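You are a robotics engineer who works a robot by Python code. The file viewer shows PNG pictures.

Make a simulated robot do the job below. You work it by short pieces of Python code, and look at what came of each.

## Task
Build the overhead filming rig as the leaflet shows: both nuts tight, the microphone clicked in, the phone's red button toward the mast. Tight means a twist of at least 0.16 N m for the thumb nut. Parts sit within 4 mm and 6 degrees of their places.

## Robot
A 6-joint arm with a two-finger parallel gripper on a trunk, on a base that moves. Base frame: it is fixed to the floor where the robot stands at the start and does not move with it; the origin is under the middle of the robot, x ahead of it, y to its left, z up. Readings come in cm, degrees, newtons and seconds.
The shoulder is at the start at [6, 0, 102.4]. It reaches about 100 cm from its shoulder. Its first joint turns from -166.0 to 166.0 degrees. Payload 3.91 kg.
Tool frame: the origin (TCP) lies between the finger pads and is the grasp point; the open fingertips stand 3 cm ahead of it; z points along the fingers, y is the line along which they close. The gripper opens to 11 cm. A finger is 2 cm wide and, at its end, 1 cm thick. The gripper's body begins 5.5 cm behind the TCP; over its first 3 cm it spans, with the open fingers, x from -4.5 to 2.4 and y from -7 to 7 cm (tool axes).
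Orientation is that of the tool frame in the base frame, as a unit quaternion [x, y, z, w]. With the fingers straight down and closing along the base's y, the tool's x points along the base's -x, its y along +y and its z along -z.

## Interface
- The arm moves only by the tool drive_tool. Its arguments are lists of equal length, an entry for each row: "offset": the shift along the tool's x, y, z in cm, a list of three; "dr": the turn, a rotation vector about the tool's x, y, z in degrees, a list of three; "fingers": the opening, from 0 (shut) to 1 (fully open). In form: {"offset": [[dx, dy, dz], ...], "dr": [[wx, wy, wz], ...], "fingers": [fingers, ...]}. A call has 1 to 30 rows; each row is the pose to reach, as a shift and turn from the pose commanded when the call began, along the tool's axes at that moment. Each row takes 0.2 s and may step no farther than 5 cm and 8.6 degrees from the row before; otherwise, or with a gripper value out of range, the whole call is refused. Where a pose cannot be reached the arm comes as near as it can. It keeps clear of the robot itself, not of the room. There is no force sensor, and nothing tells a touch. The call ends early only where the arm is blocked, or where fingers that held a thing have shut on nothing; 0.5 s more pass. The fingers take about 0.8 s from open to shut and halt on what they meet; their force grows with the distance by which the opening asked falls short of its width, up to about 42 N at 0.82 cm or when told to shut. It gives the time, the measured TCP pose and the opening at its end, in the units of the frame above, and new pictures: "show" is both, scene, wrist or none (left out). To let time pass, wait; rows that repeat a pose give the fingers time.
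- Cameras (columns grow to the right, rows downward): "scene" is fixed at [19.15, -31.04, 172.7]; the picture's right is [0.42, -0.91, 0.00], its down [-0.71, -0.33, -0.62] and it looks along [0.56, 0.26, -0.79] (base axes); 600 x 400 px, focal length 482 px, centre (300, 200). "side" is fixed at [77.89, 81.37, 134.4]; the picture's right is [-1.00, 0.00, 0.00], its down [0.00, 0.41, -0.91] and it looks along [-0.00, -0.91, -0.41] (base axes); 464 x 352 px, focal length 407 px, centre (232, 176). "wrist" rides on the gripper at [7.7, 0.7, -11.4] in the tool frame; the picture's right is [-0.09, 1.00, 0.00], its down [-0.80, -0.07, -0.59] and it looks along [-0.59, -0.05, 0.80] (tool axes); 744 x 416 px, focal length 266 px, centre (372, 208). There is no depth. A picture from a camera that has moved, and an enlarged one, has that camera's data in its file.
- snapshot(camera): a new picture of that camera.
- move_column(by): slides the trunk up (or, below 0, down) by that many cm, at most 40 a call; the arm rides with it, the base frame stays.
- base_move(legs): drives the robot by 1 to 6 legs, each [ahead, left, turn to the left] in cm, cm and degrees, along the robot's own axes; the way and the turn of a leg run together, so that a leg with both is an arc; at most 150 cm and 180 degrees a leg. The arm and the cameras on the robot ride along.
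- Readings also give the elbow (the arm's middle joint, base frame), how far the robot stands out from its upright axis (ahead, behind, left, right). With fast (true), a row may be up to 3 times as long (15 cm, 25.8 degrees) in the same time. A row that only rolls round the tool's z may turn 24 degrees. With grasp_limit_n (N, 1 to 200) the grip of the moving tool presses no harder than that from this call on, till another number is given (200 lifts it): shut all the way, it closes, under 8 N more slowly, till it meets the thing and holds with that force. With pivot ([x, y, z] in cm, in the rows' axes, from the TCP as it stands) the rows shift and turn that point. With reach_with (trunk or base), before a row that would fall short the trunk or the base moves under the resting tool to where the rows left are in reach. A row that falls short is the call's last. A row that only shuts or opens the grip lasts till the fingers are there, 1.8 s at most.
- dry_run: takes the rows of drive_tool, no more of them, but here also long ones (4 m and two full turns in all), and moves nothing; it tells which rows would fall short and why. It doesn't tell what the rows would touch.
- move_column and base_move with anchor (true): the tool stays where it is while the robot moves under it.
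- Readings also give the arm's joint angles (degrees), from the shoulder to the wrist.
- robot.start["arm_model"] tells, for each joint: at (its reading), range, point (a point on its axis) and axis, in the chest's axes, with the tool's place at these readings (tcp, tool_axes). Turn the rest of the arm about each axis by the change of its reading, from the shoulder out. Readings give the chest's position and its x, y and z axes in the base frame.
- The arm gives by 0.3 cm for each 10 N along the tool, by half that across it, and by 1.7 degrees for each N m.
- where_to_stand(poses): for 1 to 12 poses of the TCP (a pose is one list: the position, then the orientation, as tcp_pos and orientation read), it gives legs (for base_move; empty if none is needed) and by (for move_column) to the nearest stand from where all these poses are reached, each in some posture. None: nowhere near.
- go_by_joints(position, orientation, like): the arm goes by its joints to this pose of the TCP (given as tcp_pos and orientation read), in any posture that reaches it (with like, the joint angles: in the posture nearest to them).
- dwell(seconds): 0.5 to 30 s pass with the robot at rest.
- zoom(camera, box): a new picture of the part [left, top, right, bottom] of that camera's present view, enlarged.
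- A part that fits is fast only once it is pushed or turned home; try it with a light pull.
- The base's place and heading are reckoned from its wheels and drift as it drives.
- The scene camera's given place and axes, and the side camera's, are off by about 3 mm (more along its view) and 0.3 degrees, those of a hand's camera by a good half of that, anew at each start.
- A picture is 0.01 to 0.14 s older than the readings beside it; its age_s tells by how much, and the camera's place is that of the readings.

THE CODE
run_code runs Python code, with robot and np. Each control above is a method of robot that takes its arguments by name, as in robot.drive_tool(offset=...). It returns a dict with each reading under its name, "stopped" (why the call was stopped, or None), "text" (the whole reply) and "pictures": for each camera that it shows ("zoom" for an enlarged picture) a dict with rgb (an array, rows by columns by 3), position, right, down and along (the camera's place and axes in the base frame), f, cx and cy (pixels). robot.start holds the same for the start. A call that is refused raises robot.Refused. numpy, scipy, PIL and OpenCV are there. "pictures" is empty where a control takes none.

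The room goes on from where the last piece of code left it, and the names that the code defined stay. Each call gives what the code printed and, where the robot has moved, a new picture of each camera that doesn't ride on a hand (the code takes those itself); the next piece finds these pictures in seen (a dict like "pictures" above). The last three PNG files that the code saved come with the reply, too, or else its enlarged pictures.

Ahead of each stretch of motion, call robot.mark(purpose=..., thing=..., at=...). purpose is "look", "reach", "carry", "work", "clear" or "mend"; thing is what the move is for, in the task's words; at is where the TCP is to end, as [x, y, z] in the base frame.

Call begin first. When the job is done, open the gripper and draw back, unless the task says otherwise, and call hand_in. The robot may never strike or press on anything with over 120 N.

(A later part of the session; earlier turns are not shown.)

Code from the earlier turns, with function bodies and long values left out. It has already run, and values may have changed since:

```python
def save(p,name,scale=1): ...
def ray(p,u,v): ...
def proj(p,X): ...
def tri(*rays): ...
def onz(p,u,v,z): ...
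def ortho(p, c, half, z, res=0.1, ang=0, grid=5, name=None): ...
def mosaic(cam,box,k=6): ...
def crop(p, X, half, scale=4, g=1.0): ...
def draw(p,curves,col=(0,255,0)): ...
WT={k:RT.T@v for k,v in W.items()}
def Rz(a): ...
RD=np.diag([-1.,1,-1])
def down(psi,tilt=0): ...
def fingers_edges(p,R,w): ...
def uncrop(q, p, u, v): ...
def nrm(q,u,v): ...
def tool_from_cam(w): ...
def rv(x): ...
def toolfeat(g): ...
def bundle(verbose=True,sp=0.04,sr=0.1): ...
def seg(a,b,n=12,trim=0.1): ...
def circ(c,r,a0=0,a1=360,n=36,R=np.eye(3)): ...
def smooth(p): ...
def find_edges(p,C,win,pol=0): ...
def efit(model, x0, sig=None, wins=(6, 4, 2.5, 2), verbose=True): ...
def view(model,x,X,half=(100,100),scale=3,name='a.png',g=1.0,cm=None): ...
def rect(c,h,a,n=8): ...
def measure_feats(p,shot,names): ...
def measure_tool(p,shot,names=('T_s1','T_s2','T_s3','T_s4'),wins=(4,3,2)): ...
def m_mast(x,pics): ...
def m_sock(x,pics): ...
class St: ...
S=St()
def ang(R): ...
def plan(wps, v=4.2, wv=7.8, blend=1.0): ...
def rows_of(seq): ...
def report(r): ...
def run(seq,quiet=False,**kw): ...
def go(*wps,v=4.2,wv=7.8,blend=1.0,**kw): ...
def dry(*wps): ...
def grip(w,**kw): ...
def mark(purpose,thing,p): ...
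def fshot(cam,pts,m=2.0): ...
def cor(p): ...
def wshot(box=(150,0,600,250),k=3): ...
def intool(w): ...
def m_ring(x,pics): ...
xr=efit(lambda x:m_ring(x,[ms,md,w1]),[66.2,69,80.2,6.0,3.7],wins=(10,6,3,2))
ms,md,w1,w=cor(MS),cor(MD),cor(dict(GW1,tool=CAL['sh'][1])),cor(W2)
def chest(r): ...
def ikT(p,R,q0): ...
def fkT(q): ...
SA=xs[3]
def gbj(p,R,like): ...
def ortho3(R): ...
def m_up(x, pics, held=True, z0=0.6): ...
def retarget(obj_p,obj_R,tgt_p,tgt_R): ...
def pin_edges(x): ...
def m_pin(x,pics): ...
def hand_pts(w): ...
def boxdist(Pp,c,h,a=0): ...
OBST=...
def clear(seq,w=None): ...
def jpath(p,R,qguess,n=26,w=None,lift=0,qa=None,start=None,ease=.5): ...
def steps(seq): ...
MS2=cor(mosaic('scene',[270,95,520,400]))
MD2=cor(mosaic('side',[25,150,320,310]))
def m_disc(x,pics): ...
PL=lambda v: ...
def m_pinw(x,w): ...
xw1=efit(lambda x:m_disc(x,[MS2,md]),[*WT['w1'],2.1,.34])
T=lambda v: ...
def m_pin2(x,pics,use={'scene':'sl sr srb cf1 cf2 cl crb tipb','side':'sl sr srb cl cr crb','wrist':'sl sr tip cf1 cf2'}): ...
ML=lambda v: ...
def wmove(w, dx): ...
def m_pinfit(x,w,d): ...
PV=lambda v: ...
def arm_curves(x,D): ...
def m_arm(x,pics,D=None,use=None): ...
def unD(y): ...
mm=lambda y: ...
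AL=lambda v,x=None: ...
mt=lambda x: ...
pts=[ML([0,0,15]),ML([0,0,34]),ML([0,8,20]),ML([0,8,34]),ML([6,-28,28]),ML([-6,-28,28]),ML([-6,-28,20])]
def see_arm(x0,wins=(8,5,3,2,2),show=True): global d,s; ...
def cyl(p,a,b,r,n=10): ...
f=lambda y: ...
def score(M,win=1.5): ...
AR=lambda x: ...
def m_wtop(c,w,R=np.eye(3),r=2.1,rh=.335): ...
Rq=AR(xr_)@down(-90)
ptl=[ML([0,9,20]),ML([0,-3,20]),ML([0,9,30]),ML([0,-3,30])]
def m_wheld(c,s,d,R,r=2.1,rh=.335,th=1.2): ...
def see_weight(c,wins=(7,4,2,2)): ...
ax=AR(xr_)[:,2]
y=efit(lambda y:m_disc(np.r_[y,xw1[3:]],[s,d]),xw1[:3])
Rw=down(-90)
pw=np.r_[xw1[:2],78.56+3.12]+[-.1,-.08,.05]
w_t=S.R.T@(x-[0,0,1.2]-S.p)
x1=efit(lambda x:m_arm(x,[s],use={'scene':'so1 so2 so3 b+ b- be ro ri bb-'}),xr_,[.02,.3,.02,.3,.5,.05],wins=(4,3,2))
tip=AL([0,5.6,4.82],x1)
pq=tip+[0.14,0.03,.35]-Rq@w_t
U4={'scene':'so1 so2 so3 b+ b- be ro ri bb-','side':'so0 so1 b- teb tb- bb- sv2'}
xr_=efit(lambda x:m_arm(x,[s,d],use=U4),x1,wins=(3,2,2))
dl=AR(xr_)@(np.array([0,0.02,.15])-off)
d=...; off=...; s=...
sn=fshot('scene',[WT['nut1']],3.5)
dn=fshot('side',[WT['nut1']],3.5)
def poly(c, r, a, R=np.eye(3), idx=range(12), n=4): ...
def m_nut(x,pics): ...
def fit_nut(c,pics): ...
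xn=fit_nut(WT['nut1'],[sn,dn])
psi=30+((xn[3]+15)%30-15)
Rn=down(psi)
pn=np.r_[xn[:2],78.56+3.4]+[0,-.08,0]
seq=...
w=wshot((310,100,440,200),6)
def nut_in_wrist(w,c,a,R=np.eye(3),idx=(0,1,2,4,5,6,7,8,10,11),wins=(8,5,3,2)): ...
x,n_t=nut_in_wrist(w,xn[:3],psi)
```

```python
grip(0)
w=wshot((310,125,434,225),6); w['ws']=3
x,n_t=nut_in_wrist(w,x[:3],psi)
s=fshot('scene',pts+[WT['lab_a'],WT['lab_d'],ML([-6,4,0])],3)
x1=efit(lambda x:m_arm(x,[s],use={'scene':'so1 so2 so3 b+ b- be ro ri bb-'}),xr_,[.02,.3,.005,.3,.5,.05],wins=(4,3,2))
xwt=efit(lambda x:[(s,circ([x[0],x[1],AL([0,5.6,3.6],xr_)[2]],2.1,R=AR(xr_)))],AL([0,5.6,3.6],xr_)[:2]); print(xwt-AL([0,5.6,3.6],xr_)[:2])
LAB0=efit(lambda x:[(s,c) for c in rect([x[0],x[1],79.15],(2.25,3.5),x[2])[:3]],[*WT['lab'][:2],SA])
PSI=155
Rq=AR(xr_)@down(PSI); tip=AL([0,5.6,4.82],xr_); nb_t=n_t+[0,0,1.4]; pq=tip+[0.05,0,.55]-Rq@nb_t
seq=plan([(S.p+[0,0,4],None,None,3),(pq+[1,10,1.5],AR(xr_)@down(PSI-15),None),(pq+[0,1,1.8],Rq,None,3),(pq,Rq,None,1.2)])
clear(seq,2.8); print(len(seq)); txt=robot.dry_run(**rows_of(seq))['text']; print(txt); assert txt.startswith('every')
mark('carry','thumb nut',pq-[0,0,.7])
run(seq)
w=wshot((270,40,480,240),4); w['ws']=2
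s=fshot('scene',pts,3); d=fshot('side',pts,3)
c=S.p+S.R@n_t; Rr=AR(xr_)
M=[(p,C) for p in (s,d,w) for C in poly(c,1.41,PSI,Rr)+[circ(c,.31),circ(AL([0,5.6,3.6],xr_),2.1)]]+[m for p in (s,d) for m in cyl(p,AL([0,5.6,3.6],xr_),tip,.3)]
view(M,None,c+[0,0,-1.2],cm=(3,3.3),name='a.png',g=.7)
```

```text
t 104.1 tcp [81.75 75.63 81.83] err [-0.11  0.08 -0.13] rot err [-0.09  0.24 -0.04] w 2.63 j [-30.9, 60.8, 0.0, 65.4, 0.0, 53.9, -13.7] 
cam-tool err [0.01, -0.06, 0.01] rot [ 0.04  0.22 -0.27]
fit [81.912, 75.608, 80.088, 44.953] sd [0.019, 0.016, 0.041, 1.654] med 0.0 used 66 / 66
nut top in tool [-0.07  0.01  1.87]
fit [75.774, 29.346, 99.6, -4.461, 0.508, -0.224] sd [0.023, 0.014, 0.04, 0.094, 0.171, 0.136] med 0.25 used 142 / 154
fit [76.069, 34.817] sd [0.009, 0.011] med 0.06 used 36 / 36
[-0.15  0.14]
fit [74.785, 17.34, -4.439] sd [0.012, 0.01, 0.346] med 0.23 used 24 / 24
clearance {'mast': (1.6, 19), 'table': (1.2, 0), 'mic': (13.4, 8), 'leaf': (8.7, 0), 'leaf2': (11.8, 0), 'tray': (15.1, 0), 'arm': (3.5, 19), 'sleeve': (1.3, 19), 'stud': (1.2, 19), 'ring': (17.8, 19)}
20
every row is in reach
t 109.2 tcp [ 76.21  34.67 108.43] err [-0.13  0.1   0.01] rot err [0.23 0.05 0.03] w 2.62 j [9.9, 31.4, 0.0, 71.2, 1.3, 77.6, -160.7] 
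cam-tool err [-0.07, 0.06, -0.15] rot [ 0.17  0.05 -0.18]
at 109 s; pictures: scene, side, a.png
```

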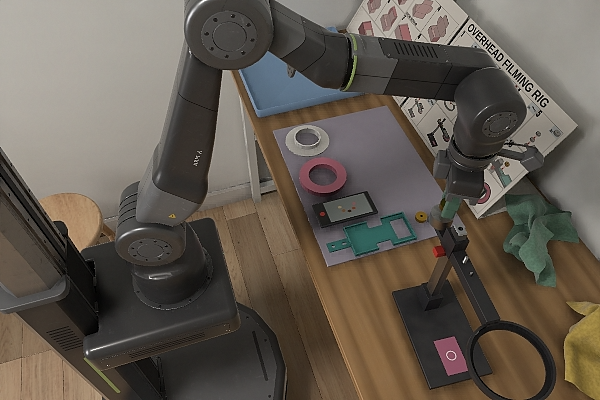

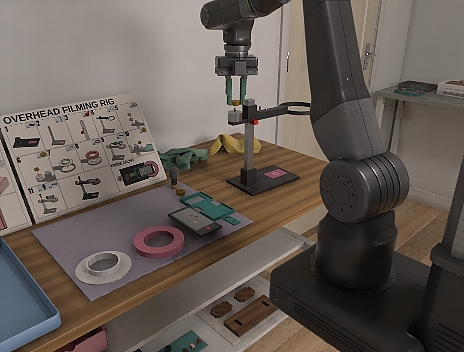

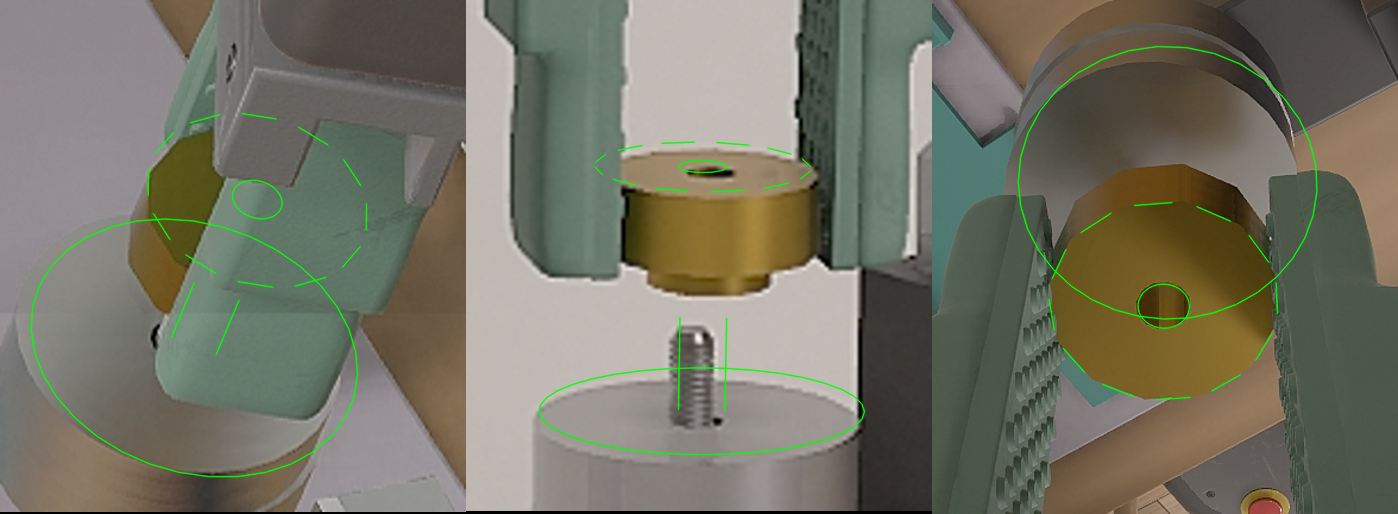

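```python
def fit_rig(x0,wins=(4,3,2,2),stud=True):
    return efit(lambda x:m_arm(x,[s,d],use=U4)+(cyl(d,AL([0,5.6,4.2],x),AL([0,5.6,4.65],x),.29,8) if stud else []),x0,wins=wins)
xr_=fit_rig(np.r_[75.74,29.34,99.66,-4.45,.4,-.1]); Rr=AR(xr_); ax=Rr[:,2]; tip=AL([0,5.6,4.82],xr_)
f=lambda x:[(s,circ(x,2.1,90,250,24,Rr)),(d,circ(x,2.1,-20,30,10,Rr)),(d,circ(x,2.1,80,200,20,Rr))]+cyl(d,x-[0,0,1],x-[0,0,.2],2.1,8)
cw=efit(f,AL([0,5.6,3.6],xr_)); print('top weight - stud',Rr.T@(cw-AL([0,5.6,3.6],xr_)))
def m_nutheld(x,psi):
    c=x[:3]; F=wmove(w,np.r_[x[3:6],0,0,0])
    M=[(d,circ(c,.31,n=14,R=Rr)),(d,circ(c,1.39,-85,0,12,Rr)),(d,circ(c,1.39,95,180,12,Rr)),(d,circ(c-1.4*ax,x[6],95,180,8,Rr))]+cyl(d,c-1.35*ax,c-1.25*ax,x[6],4)
    M+=[(s,C) for C in poly(c,1.41,psi,Rr,(-3,-2))]
    M+=[(w,F(C)) for C in poly(c,1.41,psi,Rr,(0,1,2,4,5,6,7,8,10,11))+[circ(c,.31,n=16,R=Rr),circ(cw,2.1,psi+180-80,psi+180+80,30,Rr)]]
    return M
x=efit(lambda x:m_nutheld(x,PSI),np.r_[c+[-.1,-.05,-.05],-.1,0,0,.8],[1,1,1,1,1,.1,.1],wins=(6,4,3,2))
off=Rr.T@(x[:3]-1.4*ax-tip); print('nut bottom - tip',off)
view(m_nutheld(x,PSI)+cyl(d,AL([0,5.6,3.6],xr_),tip,.3),None,c+[0,0,-1.2],cm=(2.6,2.8),name='a.png',g=.7)
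```

```text
fit [75.744, 29.331, 99.665, -4.493, 0.5, -0.056] sd [0.012, 0.009, 0.009, 0.053, 0.074, 0.114] med 0.27 used 237 / 252
fit [76.125, 34.867, 103.287] sd [0.011, 0.011, 0.01] med 0.02 used 70 / 70
top weight - stud [-0.05 -0.02 -0.03]
fit [76.234, 34.526, 106.449, -0.036, -0.111, -0.076, 0.8] sd [0.014, 0.011, 0.01, 0.016, 0.015, 0.051, 0.017] med 0.15 used 144 / 148
nut bottom - tip [ 0.08 -0.32  0.52]
at 109 s; pictures: a.png
```

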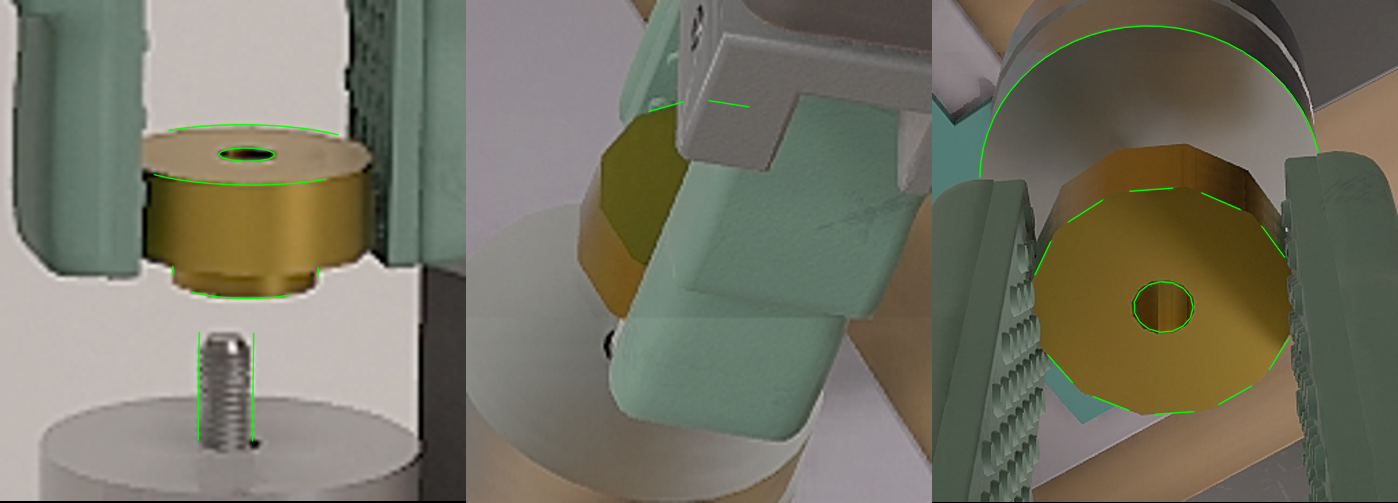

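```python
def see_nut(c,psi,wins=(6,4,3,2)):
    global w,s,d
    w=wshot((300,60,450,220),4); w['ws']=2
    s=fshot('scene',ptl,3); d=fshot('side',ptl,3)
    x=efit(lambda x:m_nutheld(x,psi),np.r_[c,c-(S.p+S.R@n_t),.8],[1,1,1,1,1,.1,.02],wins=wins)
    off=Rr.T@(x[:3]-1.4*ax-tip); print('nut bottom - tip',off.round(3).tolist())
    view(m_nutheld(x,psi)+cyl(d,AL([0,5.6,3.6],xr_),tip,.3),None,c+[0,0,-1.2],cm=(2.6,2.4),name='a.png',g=.7); return x,off
Rnew=rv([-.1,0,0])@Rr@down(PSI)
p,R=retarget(x[:3]-1.4*ax,S.R,tip+.15*ax,Rnew)
run([(p+[0,0,.2],R,0),(p,R,0)])
x,off=see_nut(tip+1.55*ax,PSI)
```

```text
t 109.8 tcp [ 76.2   35.08 107.91] err [-0.08  0.14 -0.14] rot err [-0.04 -0.   -0.18] w 2.62 j [9.1, 31.1, 0.0, 72.3, 0.4, 76.4, -159.6] 
cam-tool err [0.01, 0.12, -0.06] rot [-0.11 -0.09 -0.24]
fit [76.12, 34.953, 106.153, -0.08, -0.037, 0.013, 0.802] sd [0.014, 0.012, 0.008, 0.016, 0.013, 0.051, 0.017] med 0.11 used 144 / 148
nut bottom - tip [-0.064, 0.091, 0.218]
at 110 s; pictures: scene, side, a.png
```

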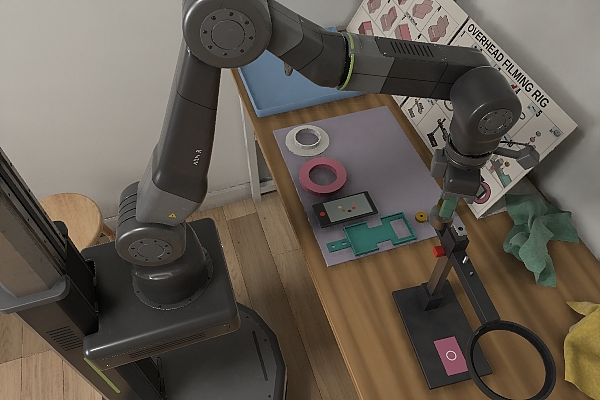

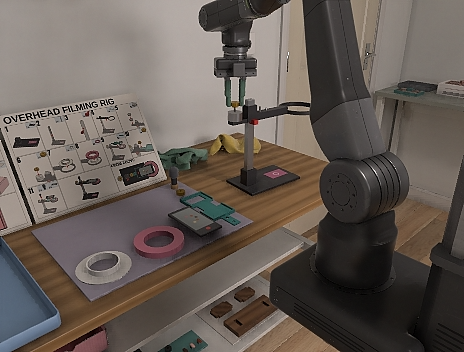

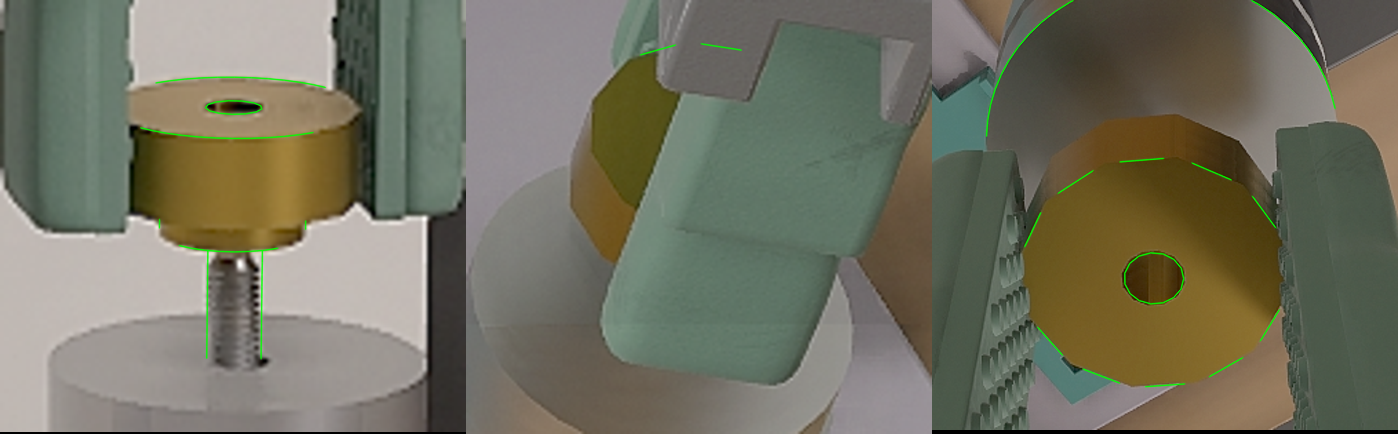

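```python
c=-Rr@[off[0],off[1],0]*0.9
run([(S.p+c-ax*z,S.R,0) for z in (.05,.25,.45,.6)])
x,off=see_nut(x[:3]+c-.55*ax,PSI)
```

```text
t 110.9 tcp [ 76.33  34.88 107.45] err [-0.    0.02 -0.  ] rot err [-0.04 -0.   -0.18] w 2.62 j [9.3, 31.5, 0.0, 72.6, 0.4, 75.7, -159.8] 
cam-tool err [0.01, 0.08, 0.04] rot [-0.01 -0.01 -0.25]
fit [76.171, 34.865, 105.583, -0.084, -0.046, 0.041, 0.801] sd [0.014, 0.012, 0.009, 0.017, 0.014, 0.052, 0.018] med 0.14 used 140 / 148
nut bottom - tip [-0.007, 0.002, -0.351]
at 111 s; pictures: scene, side, a.png
```

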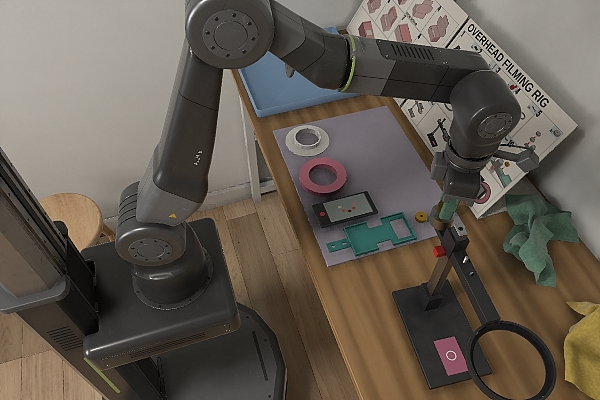

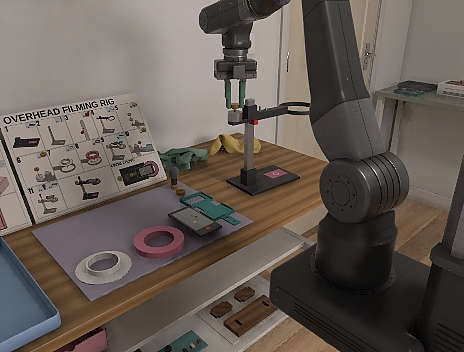

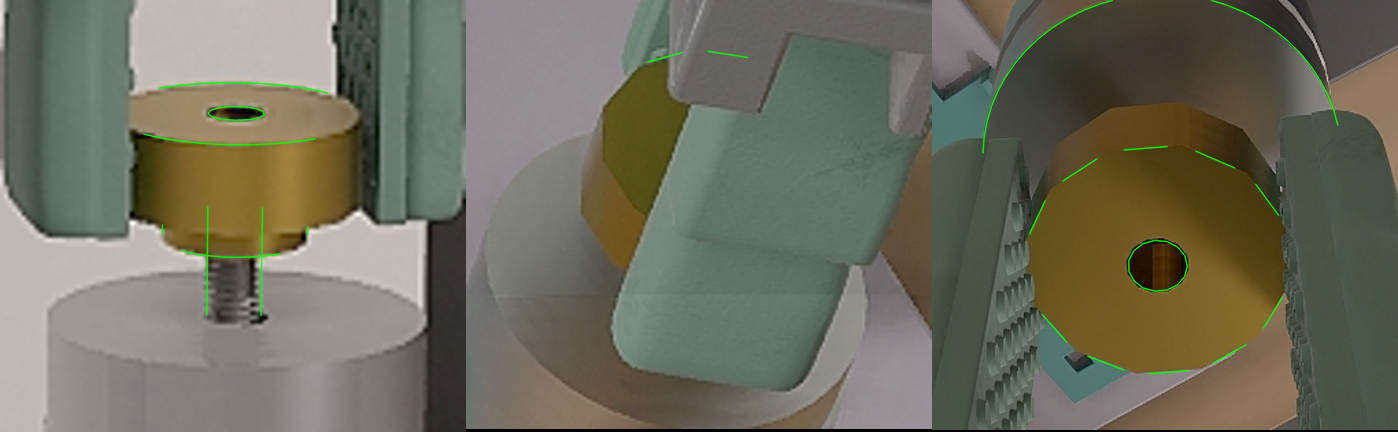

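```python
for i in range(2):
    z0=off[2]
    run([(S.p-ax*z,S.R,0) for z in (.2,.38)])
    x,off=see_nut(x[:3]-.28*ax,PSI,wins=(8,4,3,2))
    print('moved',z0-off[2])
    if z0-off[2]<.29: break
print(efit(lambda x:f(np.r_[cw[0],x])[1:],cw[1:])-cw[1:])
```

```text
t 111.4 tcp [ 76.19  34.87 107.09] err [-0.14  0.    0.02] rot err [-0.04 -0.   -0.18] w 2.62 j [9.2, 31.7, 0.0, 73.1, 0.4, 75.1, -159.7] 
cam-tool err [0.01, 0.11, -0.04] rot [-0.08 -0.13 -0.13]
fit [76.184, 34.885, 105.134, -0.058, -0.032, -0.008, 0.797] sd [0.015, 0.014, 0.009, 0.018, 0.017, 0.055, 0.035] med 0.19 used 141 / 148
nut bottom - tip [0.005, 0.019, -0.801]
moved 0.4494371407662018
t 112.4 tcp [ 76.09  35.07 106.87] err [-0.24  0.2   0.18] rot err [-0.48 -0.19 -0.09] w 2.62 j [9.1, 31.8, 0.0, 73.2, 0.0, 74.8, -159.5] 
cam-tool err [-0.03, 0.15, 0.4] rot [-0.44 -0.03 -0.13]
fit [76.175, 34.919, 105.053, -0.075, -0.003, 0.277, 0.801] sd [0.013, 0.013, 0.009, 0.017, 0.015, 0.054, 0.017] med 0.13 used 142 / 148
nut bottom - tip [-0.007, 0.051, -0.882]
moved 0.08089293294813948
fit [34.882, 103.216] sd [0.018, 0.014] med 0.19 used 45 / 46
[ 0.01 -0.07]
at 112 s; pictures: scene, side, a.png
```

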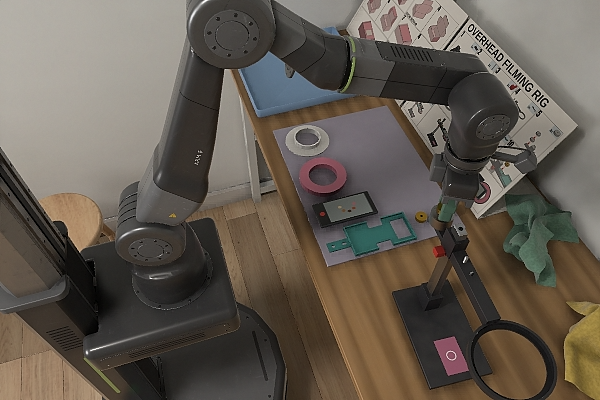

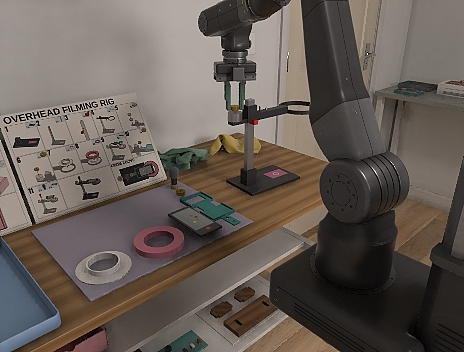

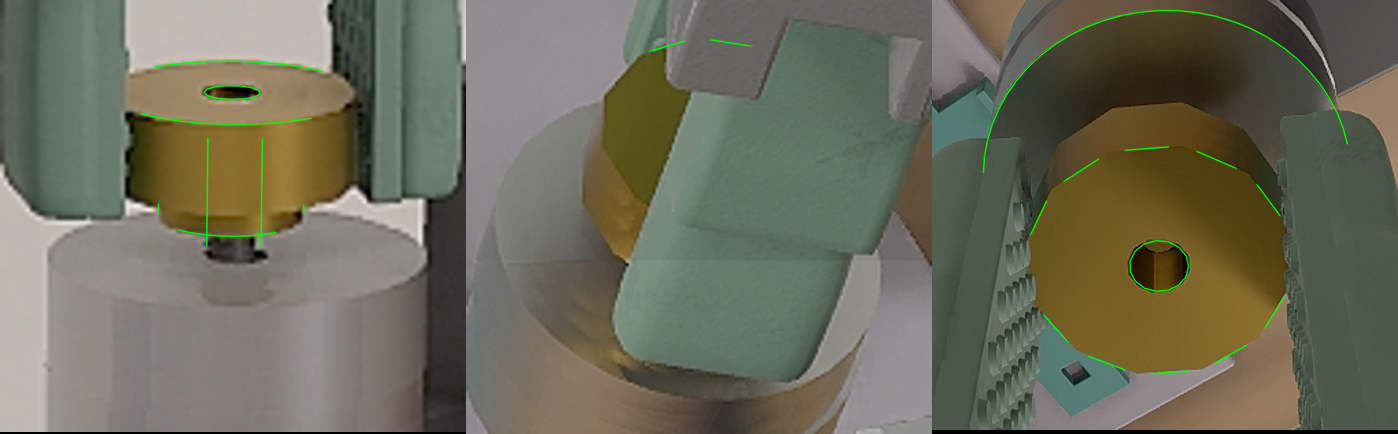

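```python
def roll(dpsi,dz=0,w=None,cen=(0,0),step=22,wfun=None):
    n=max(1,int(np.ceil(abs(dpsi)/step))); c_t=np.array([cen[0],cen[1],0]); c=S.p+S.R@c_t; out=[]
    for t in np.linspace(0,1,n+1)[1:]:
        R=S.R@Rz(-dpsi*t); out.append((c-R@c_t+S.R@[0,0,dz*t],R,S.w if w is None else w))
    return out
def gap_side(c,cw0):
    # nut top height over the top weight, from the side camera (position along the line of sight held)
    d=fshot('side',ptl,3); e=np.cross(ax,d['position']-c); e/=np.linalg.norm(e)
    fn=lambda x:[(d,circ(c+e*x[0]+ax*x[1],.31,n=20,R=Rr))]
    fw=lambda x:[(d,circ(cw0+e*x[0]+ax*x[1],2.1,80,150,20,Rr)),(d,circ(cw0+e*x[0]+ax*(x[1]-2.4),2.1,60,85,8,Rr)),cyl(d,cw0+e*x[0]-[0,0,1],cw0+e*x[0]-[0,0,.2],2.1,8)[0]]
    z0=max(np.arange(-.5,.2,.03),key=lambda z:np.mean([-smooth(d)[int(v),int(u)].sum() for u,v in proj(d,circ(c+ax*z,.2,n=12))]))
    a=efit(fn,[0,z0],wins=(3,2,2),verbose=False); b=efit(fw,[0,0],wins=(4,3,2),verbose=False)
    view(fn(a)+fw(b),None,c-ax*1.3,cm=(3.2,2.6),name='a.png',g=.7)
    g=(c-cw0)@ax+a[1]-b[1]-1.4; print('nut',a,'weight',b,'gap',round(g,3)); return g
cn=x[:3].copy(); g0=gap_side(cn,cw)
mark('work','thumb nut',S.p-[0,0,.3])
run(roll(-240,-.03,cen=(-.05,0)),grasp_limit_n=12); PSI-=240
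g1=gap_side(cn,cw)
w=wshot((300,60,450,220),4); w['ws']=2; save(w,'b.png',.9)
```

```text
nut [-0.01  0.  ] weight [-0.01 -0.08] gap 0.447
t 115.0 tcp [ 76.19  35.01 106.78] err [-0.1   0.07  0.06] rot err [-0.27 -0.24  0.06] w 2.69 j [9.1, 31.7, 0.0, 73.4, 0.3, 74.5, 80.2] 
nut [-0.01 -0.06] weight [-0.01 -0.09] gap 0.391
cam-tool err [-0.06, 0.21, 0.19] rot [-0.28 -0.24 -0.05]
at 115 s; pictures: scene, side, a.png, b.png
```

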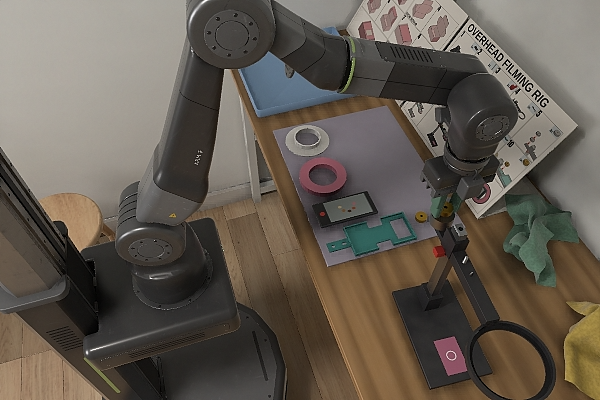

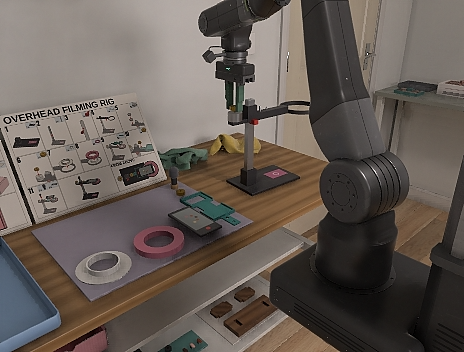

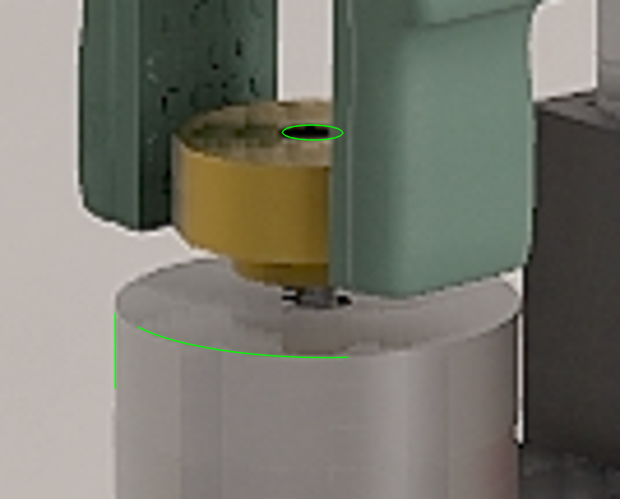

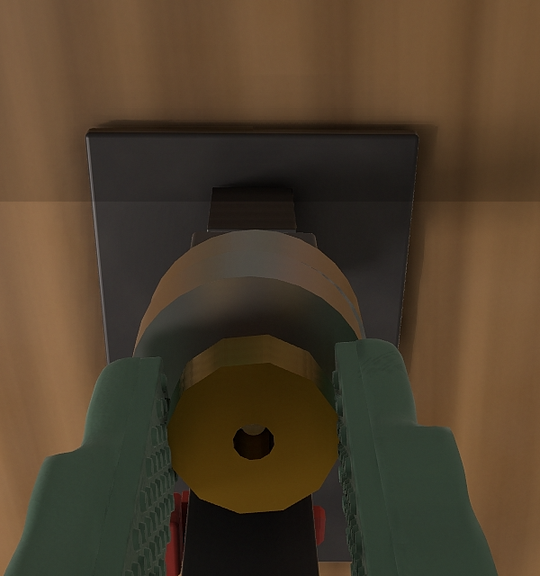

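```python
CEN=(-.05,0)
run(roll(-90,-.2,cen=CEN,step=23)); PSI-=90
def stroke(a=330,back=330):
    global PSI
    sq=[(S.p,S.R,3.6)]+roll(back,0,3.6,CEN,23.7)
    sq+=[(sq[-1][0],sq[-1][1],0)]
    run(sq,quiet=True); print('grip',S.r['width'],S.r['time_s']); PSI+=back
    assert 2.55<S.r['width']<2.9
    run(roll(-a,a/3600,0,CEN,23.7)); PSI-=a
g=gap_side(cn,cw)
for i in range(2):
    stroke(); g=gap_side(cn,cw)
```

```text
t 116.2 tcp [ 76.2   35.11 106.85] err [-0.13  0.22 -0.07] rot err [-0.1  -0.06  0.07] w 2.69 j [9.2, 31.8, 0.0, 73.2, 0.4, 74.8, 170.2] 
nut [-0.01 -0.  ] weight [-0.01  0.02] gap 0.338
grip 2.7 121.0
t 124.3 tcp [ 76.12  34.99 106.68] err [-0.22  0.1  -0.15] rot err [ 0.01 -0.01 -0.14] w 2.7 j [9.2, 32.0, 0.0, 73.1, 0.5, 74.9, 170.3] 
nut [ 0.02 -0.1 ] weight [-0.01  0.01] gap 0.257
grip 2.7 129.0
t 132.3 tcp [ 76.17  34.81 106.64] err [-0.16 -0.08 -0.1 ] rot err [ 0.05 -0.12 -0.14] w 2.7 j [9.3, 31.9, 0.0, 73.4, 0.6, 74.6, 170.2] 
nut [ 0.01 -0.2 ] weight [-0.   -0.01] gap 0.176
at 132 s; pictures: scene, side, a.png
```

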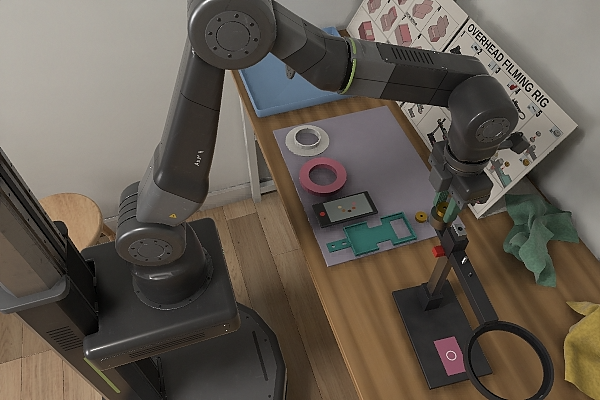

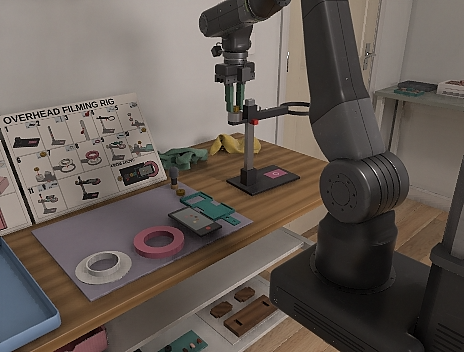

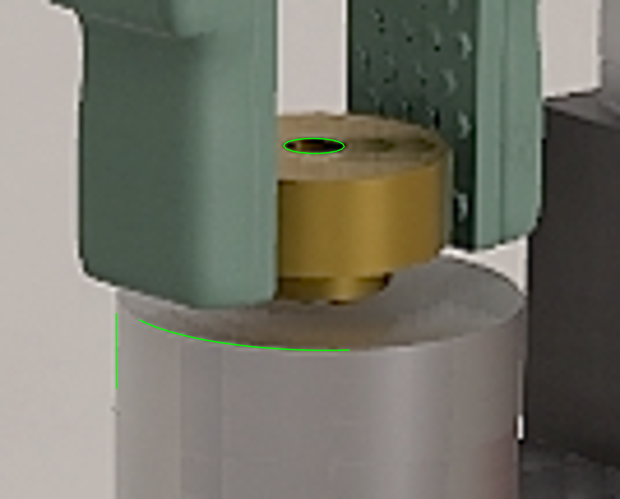

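```python
def watch(nut_top_z=None,r=1.41):
    global w,s
    s=fshot('scene',[ML([7,-28,21]),ML([-7,-28,21]),ML([7,-13,22]),ML([-7,-14,21]),WT['lab_a'],WT['lab_b']],1.5)
    best=max([(score([(s,circ(AL([du,-21.03,1.16],xr_),6.06,0,360,40))],1.5),du) for du in np.arange(-1.5,.6,.08)])[1]
    xr=efit(lambda x:[(s,circ(AL([x[0],-21.03+x[1],1.16],xr_),6.5,-80,60,24)),(s,circ(AL([x[0],-21.03+x[1],1.16],xr_),6.06,150,300,24))],[best,0],verbose=False)
    lab=efit(lambda x:[(s,c) for c in rect([x[0],x[1],79.15],(2.25,3.5),x[2])[:2]],LAB0,verbose=False)
    w=mosaic('wrist',(312,140,436,209),6); w['tool']=(np.zeros(3),RD); w=cor(w); w['ws']=3
    f=lambda x:[(w,C) for C in poly(x[:3],r,x[3],np.eye(3),range(12),5)]+[(w,circ(x[:3],.31,n=16))]
    res=[]
    for a in (0,10,-10):
        x=efit(f,[0.05,0,-(nut_top_z or n_t[2]),a],[.3,.3,.15,15],wins=(8,5,3,2),verbose=False)
        e=np.concatenate([((proj(p,C)-T[0])*T[1]).sum(1) for p,C in f(x) for T in [find_edges(p,C,5)]]); res.append((np.mean(np.minimum(abs(e),2)),x))
    x=min(res,key=lambda a:a[0])[1]; save(draw(w,[C for _,C in f(x)]),'b.png',.6)
    print('  ring shift',xr,'label',lab-LAB0,'nut in tool',x[:3],'angle',round((x[3]+15)%30-15,1),'j1+j7+psi',round(S.r['joint angles'][0]+S.r['joint angles'][6]+PSI,2))
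    return xr,lab-LAB0,(x[3]+15)%30-15
watch()
stroke(); g=gap_side(cn,cw); watch()
stroke(a=110); g=gap_side(cn,cw); watch()
```

```text
ring shift [-0.36  0.03] label [0.   0.01 0.  ] nut in tool [ 0.08  0.   -1.86] angle 0.3 j1+j7+psi 4.5
grip 2.7 137.4
t 140.6 tcp [ 76.17  34.93 106.51] err [-0.17  0.04 -0.14] rot err [-0.1  -0.06 -0.14] w 2.7 j [9.2, 31.9, 0.0, 73.5, 0.3, 74.4, 170.3] 
nut [ 0.03 -0.33] weight [ 0.01 -0.04] gap 0.079
  ring shift [-0.32 -0.01] label [0.   0.01 0.  ] nut in tool [ 0.02  0.   -1.91] angle 0.4 j1+j7+psi 4.5
grip 2.7 145.6
t 147.1 tcp [ 76.06  34.93 106.42] err [-0.19  0.07 -0.19] rot err [-0.08  0.05  0.11] w 2.7 j [9.3, 31.8, 0.0, 73.7, 0.3, 74.4, -50.1] 
nut [0.09 0.26] weight [0.05 0.01] gap 0.609
  ring shift [-0.57 -0.05] label [0.   0.01 0.  ] nut in tool [-0.    0.01 -1.85] angle 2.3 j1+j7+psi 4.2
at 147 s; pictures: scene, side, a.png, b.png
```

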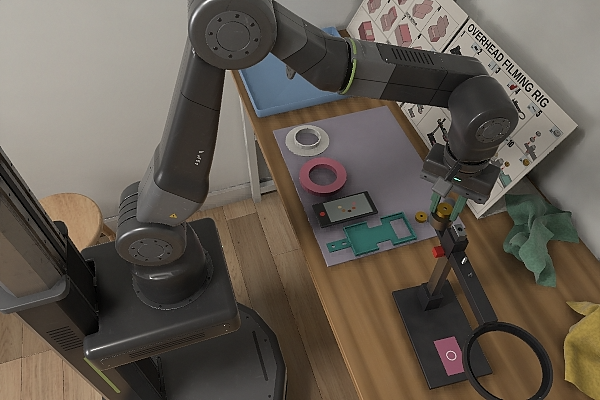

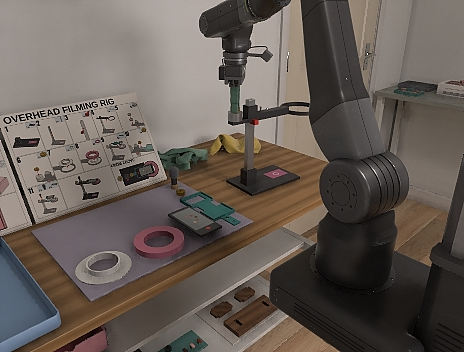

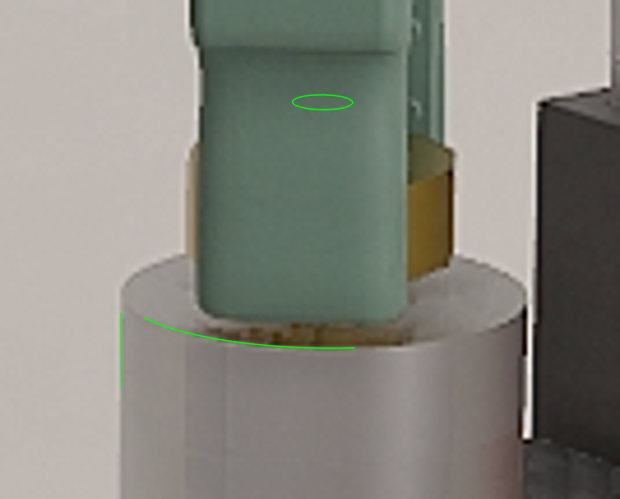

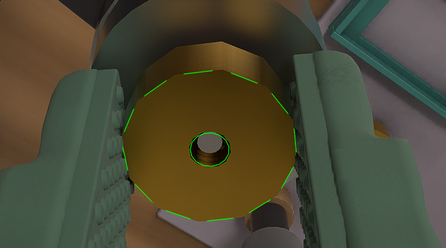

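```python
def yaw_true():
    # hand's yaw from the wrist picture: straight far edges of known things
    return None
for i in range(2):
    run(roll(-8,0,0,CEN,8)); PSI-=8; o=watch()
    if abs(o[1][:2]).max()>.1: break
```

```text
t 147.9 tcp [ 76.04  34.95 106.61] err [-0.2   0.09 -0.  ] rot err [-0.17 -0.05  0.17] w 2.72 j [9.3, 31.7, 0.0, 73.9, 0.3, 74.2, -42.1] 
  ring shift [-0.58 -0.  ] label [0.   0.01 0.  ] nut in tool [ 0.11  0.   -1.88] angle 9.6 j1+j7+psi 4.2
t 148.7 tcp [ 76.06  34.92 106.62] err [-0.19  0.05  0.01] rot err [-0.17 -0.06  0.15] w 2.73 j [9.3, 31.8, 0.0, 73.8, 0.3, 74.3, -34.0] 
  ring shift [-0.63  0.01] label [0.   0.01 0.  ] nut in tool [ 0.25  0.   -1.9 ] angle -12.1 j1+j7+psi 4.3
at 149 s; pictures: scene, side, b.png
```

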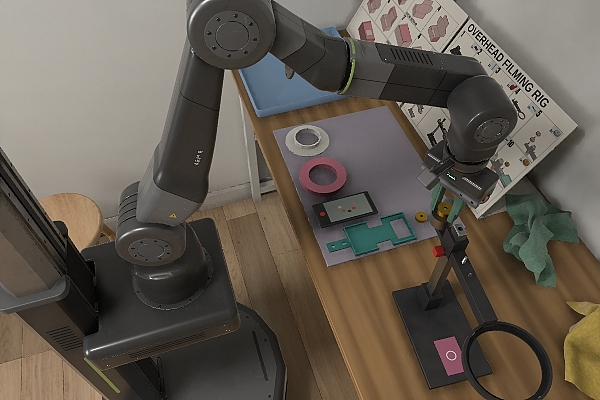

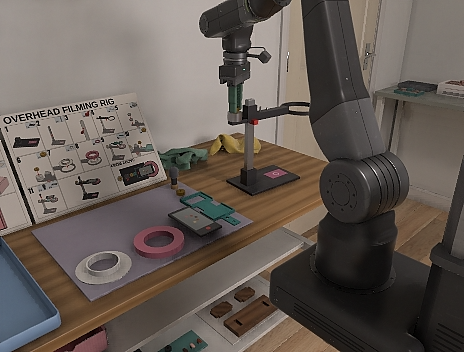

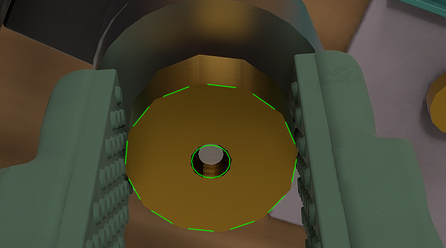

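```python
sq=[(S.p,S.R,3.3)]+roll(18,0,3.3,CEN); sq+=[(sq[-1][0],sq[-1][1],0)]
run(sq,grasp_limit_n=24); PSI+=18; o=watch()
WA=mosaic('wrist',(0,0,744,240),2)
for i in range(3):
    run(roll(-5,0,0,CEN,2.5)); PSI-=5; o=watch()
    if abs(o[1][:2]).max()>.05 or o[2]>4: break
WB=mosaic('wrist',(0,0,744,240),2)
```

```text
t 150.8 tcp [ 76.16  34.88 106.66] err [-0.09  0.03  0.05] rot err [-0.24  0.06  0.06] w 2.64 j [9.2, 31.9, 0.0, 73.6, 0.1, 74.5, -51.8] 
  ring shift [-0.36  0.04] label [0.   0.01 0.  ] nut in tool [ 0.19  0.   -1.96] angle 0.8 j1+j7+psi 4.4
t 151.6 tcp [ 76.19  34.85 106.67] err [-0.05 -0.01  0.06] rot err [ 0.08 -0.13  0.82] w 2.64 j [9.4, 31.8, 0.0, 73.6, 0.5, 74.4, -47.7] 
  ring shift [-0.7   0.03] label [0.   0.01 0.  ] nut in tool [ 0.19  0.   -1.97] angle 1.3 j1+j7+psi 3.7
t 152.4 tcp [ 76.12  34.92 106.66] err [-0.13  0.05  0.05] rot err [-0.11 -0.3   0.4 ] w 2.64 j [9.2, 31.6, 0.0, 73.9, 0.4, 74.1, -42.4] 
  ring shift [-0.66  0.08] label [0.   0.01 0.  ] nut in tool [ 0.22  0.   -1.98] angle 2.4 j1+j7+psi 3.8
t 153.2 tcp [ 76.13  34.91 106.67] err [-0.11  0.04  0.06] rot err [-0.24  0.03  0.65] w 2.64 j [9.3, 31.8, 0.0, 73.7, 0.3, 74.4, -37.5] 
  ring shift [-0.69  0.06] label [0.   0.01 0.  ] nut in tool [ 0.21  0.   -1.96] angle 3.1 j1+j7+psi 3.8
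at 153 s; pictures: scene, side, b.png
```

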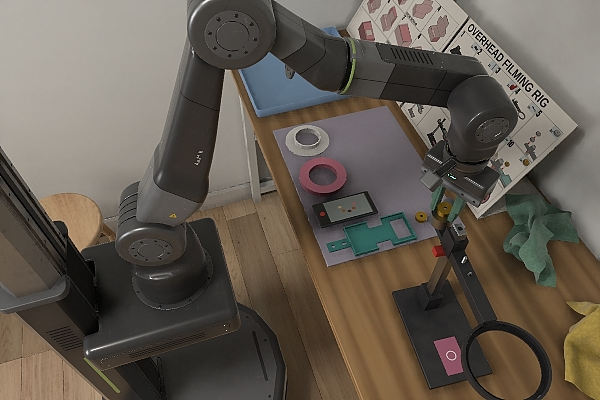

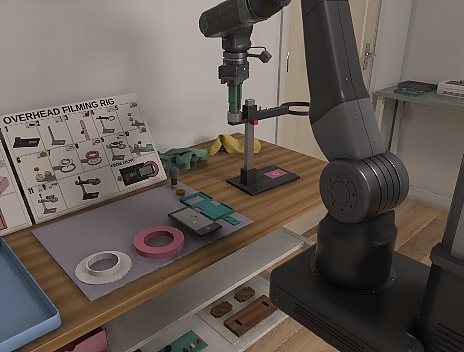

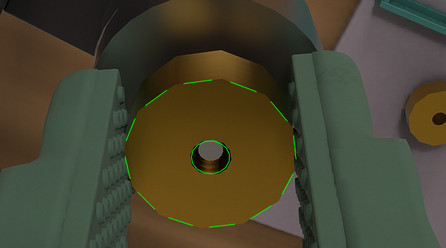

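```python
MS3=cor(mosaic('scene',[270,95,470,275])); MD3=cor(mosaic('side',[25,150,260,310]))
def m_diff(x,pics): return [(p,c) for p in pics for c in (circ([x[0],x[1],x[2]],x[3],n=40),circ([x[0],x[1],x[2]],x[4],n=40),circ([x[0],x[1],x[5]],x[6],-60,60,20))]
c=onz(MS3,*proj(MS3,[66.8,82,79])[0],80)
xdf=efit(lambda x:m_diff(x,[MS3,MD3,w1]),[66.3,82.3,80.1,3.6,3.3,78.75,6.0],wins=(12,8,5,3,2))
xrg=efit(lambda x:m_ring(x,[MS3,MD3]),xr)
view(m_diff(xdf,[MS3,MD3]),None,xdf[:3],cm=(7,5.5),name='a.png')
ortho(MD3,(76,67),(20,26),79.3,res=0.08,grid=0,name='b.png');
```

```text
fit [66.312, 82.478, 80.697, 3.406, 3.235, 78.829, 5.612] sd [0.012, 0.012, 0.02, 0.011, 0.01, 0.041, 0.041] med 0.83 used 197 / 300
fit [66.22, 68.978, 80.158, 6.005, 3.672] sd [0.008, 0.006, 0.007, 0.007, 0.006] med 0.01 used 143 / 144
at 153 s; pictures: a.png, b.png
```

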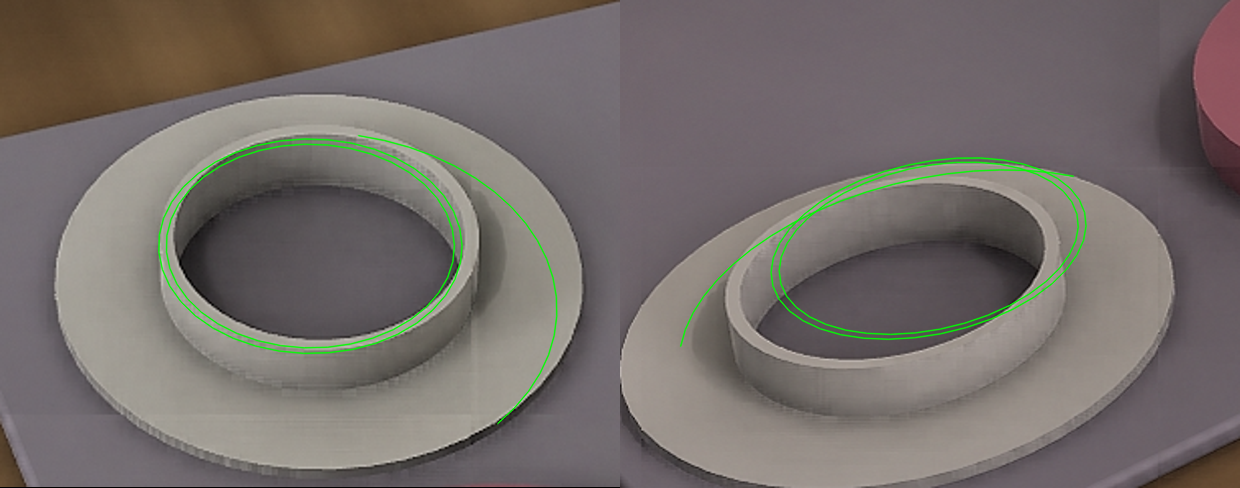

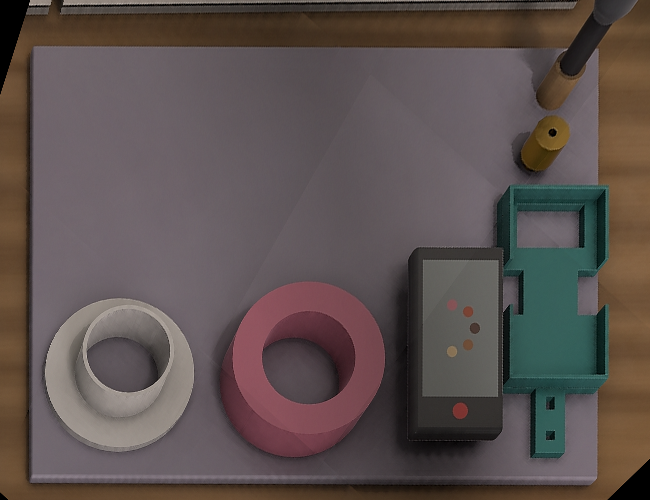

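```python
def vcrop(p,X,cm,n=2):
    ppc=p['f']/((np.array(X)-p['position'])@p['along']); h=(int(cm[0]*ppc),int(cm[1]*ppc)); return crop(p,X,h,min(1400/n,620)/(2*h[0]))
c=tri(ray(vcrop(MS3,xdf[:3],(7,5.5)),319,236),ray(vcrop(MD3,xdf[:3],(7,5.5)),892-620,272)); print(c)
xdf=efit(lambda x:m_diff(x,[MS3,MD3]),[*c[0],3.6,3.3,78.8,6.0],wins=(4,3,2,2))
view(m_diff(xdf,[MS3,MD3]),None,xdf[:3],cm=(7,5),name='a.png')
X=AL([3,-24,.5]); M=[(p,circ(AL([0,-21.03,z]),r,-90,30)) for p in (MS2,MD2) for z,r in ((.3,6.06),(.3,5.4))]
view(M,None,X,cm=(4.5,3.5),name='b.png',g=.45)
```

```text
(array([66.78, 83.25, 80.1 ]), np.float64(0.001745142006897041))
fit [66.77, 83.197, 80.164, 3.605, 3.291, 78.854, 6.008] sd [0.008, 0.005, 0.007, 0.006, 0.006, 0.016, 0.015] med 0.01 used 199 / 200
at 153 s; pictures: a.png, b.png
```

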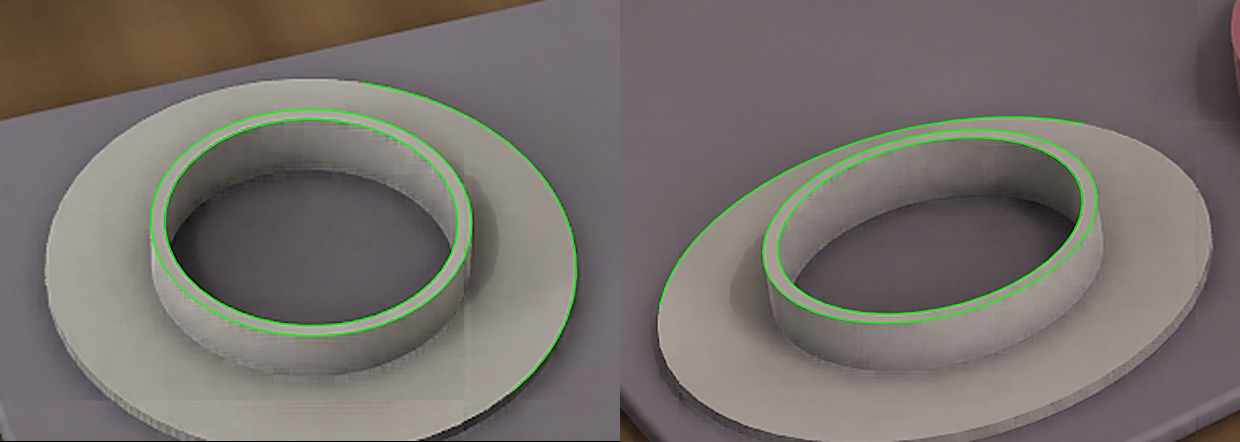

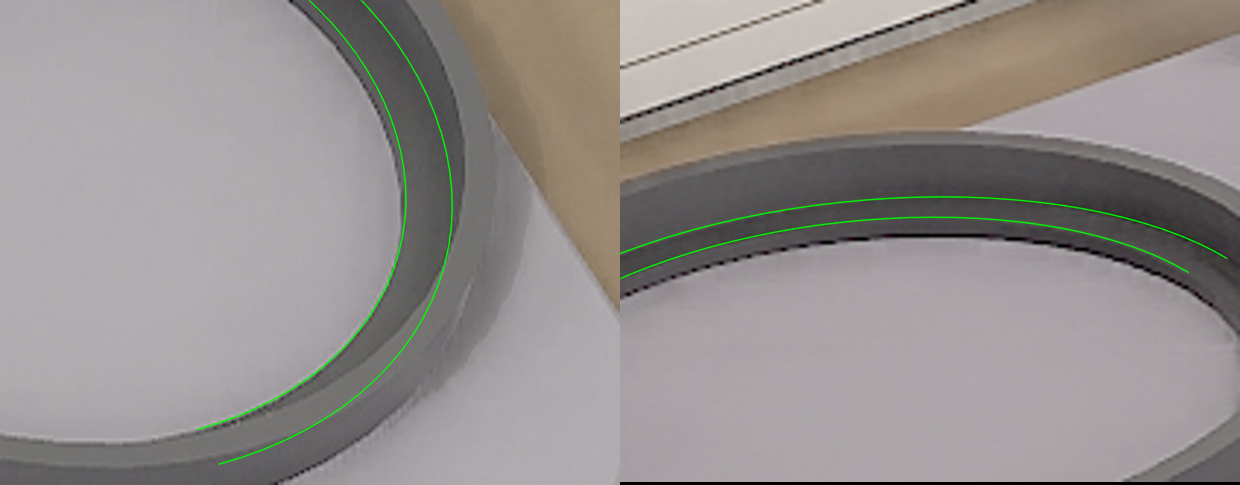

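```python
OBST['stud']=(ML([0,5.6,23]),[2.1,2.1,2.55],SA)
mark('clear','thumb nut',S.p+[0,0,4])
grip(3.6,grasp_limit_n=200)
dq=fshot('side',ptl,3); view([(dq,circ(cw,.8,0,1,2))],None,cw+[0,0,.3],cm=(3.2,1.8),name='b.png',g=.7)
Rd=down(20); pd=np.r_[xdf[:2],78.86+3.2]+[0,-.05,0.03]
seq=plan([(S.p+[0,0,2.5],None,3.6,2.5),(S.p+[-1,8,3.5],None,5.0),(pd+[0,-2,6],Rd,8.6),(pd+[0,0,2.2],Rd,None,3),(pd,Rd,None,1.5)])
clear(seq[2:]); print(len(seq))
mark('reach','diffuser',pd)
run(seq)
w=wshot((220,0,520,240),3); w['ws']=1.5
def m_dw(c,w,psi,R=np.eye(3)):
    c=np.array(c); a=psi+180
    return [(w,circ(c+R@[0,0,1.6],3.29,a-70,a+70,20,R)),(w,circ(c+R@[0,0,1.6],3.6,a+130,a+230,16,R)),(w,circ(c+R@[0,0,.3],6.0,a+35,a+90,12,R)),(w,circ(c+R@[0,0,.3],6.0,a-90,a-35,12,R))]
x=efit(lambda x:m_dw(x,w,20),[*xdf[:2],78.56],[1,1,.2],wins=(6,4,2,2)); d_t=S.R.T@(x-S.p); print(d_t)
save(draw(w,[c for _,c in m_dw(x,w,20)]),'a.png',.7)
s=fshot('scene',pts,3)
x1=efit(lambda x:m_arm(x,[s],use={'scene':'so1 so2 so3 b+ b- be ro ri bb-'}),xr_+[0,0,0,-.7,0,0],[.05,.3,.005,1,.5,.1],wins=(8,4,3,2))
```

```text
t 153.9 tcp [ 76.19  34.88 106.67] err [-0.05  0.01  0.06] rot err [0.03 0.24 0.18] w 3.53 j [9.3, 32.0, 0.0, 73.4, 0.4, 74.7, -37.1] 
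clearance {'mast': (5.1, 0), 'table': (0.5, 16), 'mic': (17.7, 5), 'leaf': (24.4, 16), 'leaf2': (23.1, 0), 'tray': (6.0, 16), 'arm': (4.7, 0), 'sleeve': (4.9, 0), 'stud': (1.8, 0), 'ring': (21.5, 0)}
19
t 158.6 tcp [66.65 83.28 82.13] err [-0.12  0.13  0.04] rot err [ 0.13 -0.19 -0.04] w 8.57 j [-46.6, 52.7, 0.0, 84.2, -0.1, 42.8, 26.6] 
cam-tool err [-0.05, -0.0, 0.1] rot [ 0.12 -0.22 -0.18]
fit [66.927, 83.145, 78.497] sd [0.008, 0.006, 0.015] med 0.16 used 58 / 60
[-0.15 -0.06  3.59]
fit [75.757, 29.386, 99.55, -5.615, 0.724, 0.837] sd [0.031, 0.022, 0.053, 0.171, 0.243, 0.229] med 0.28 used 128 / 154
at 159 s; pictures: scene, side, b.png, a.png
```

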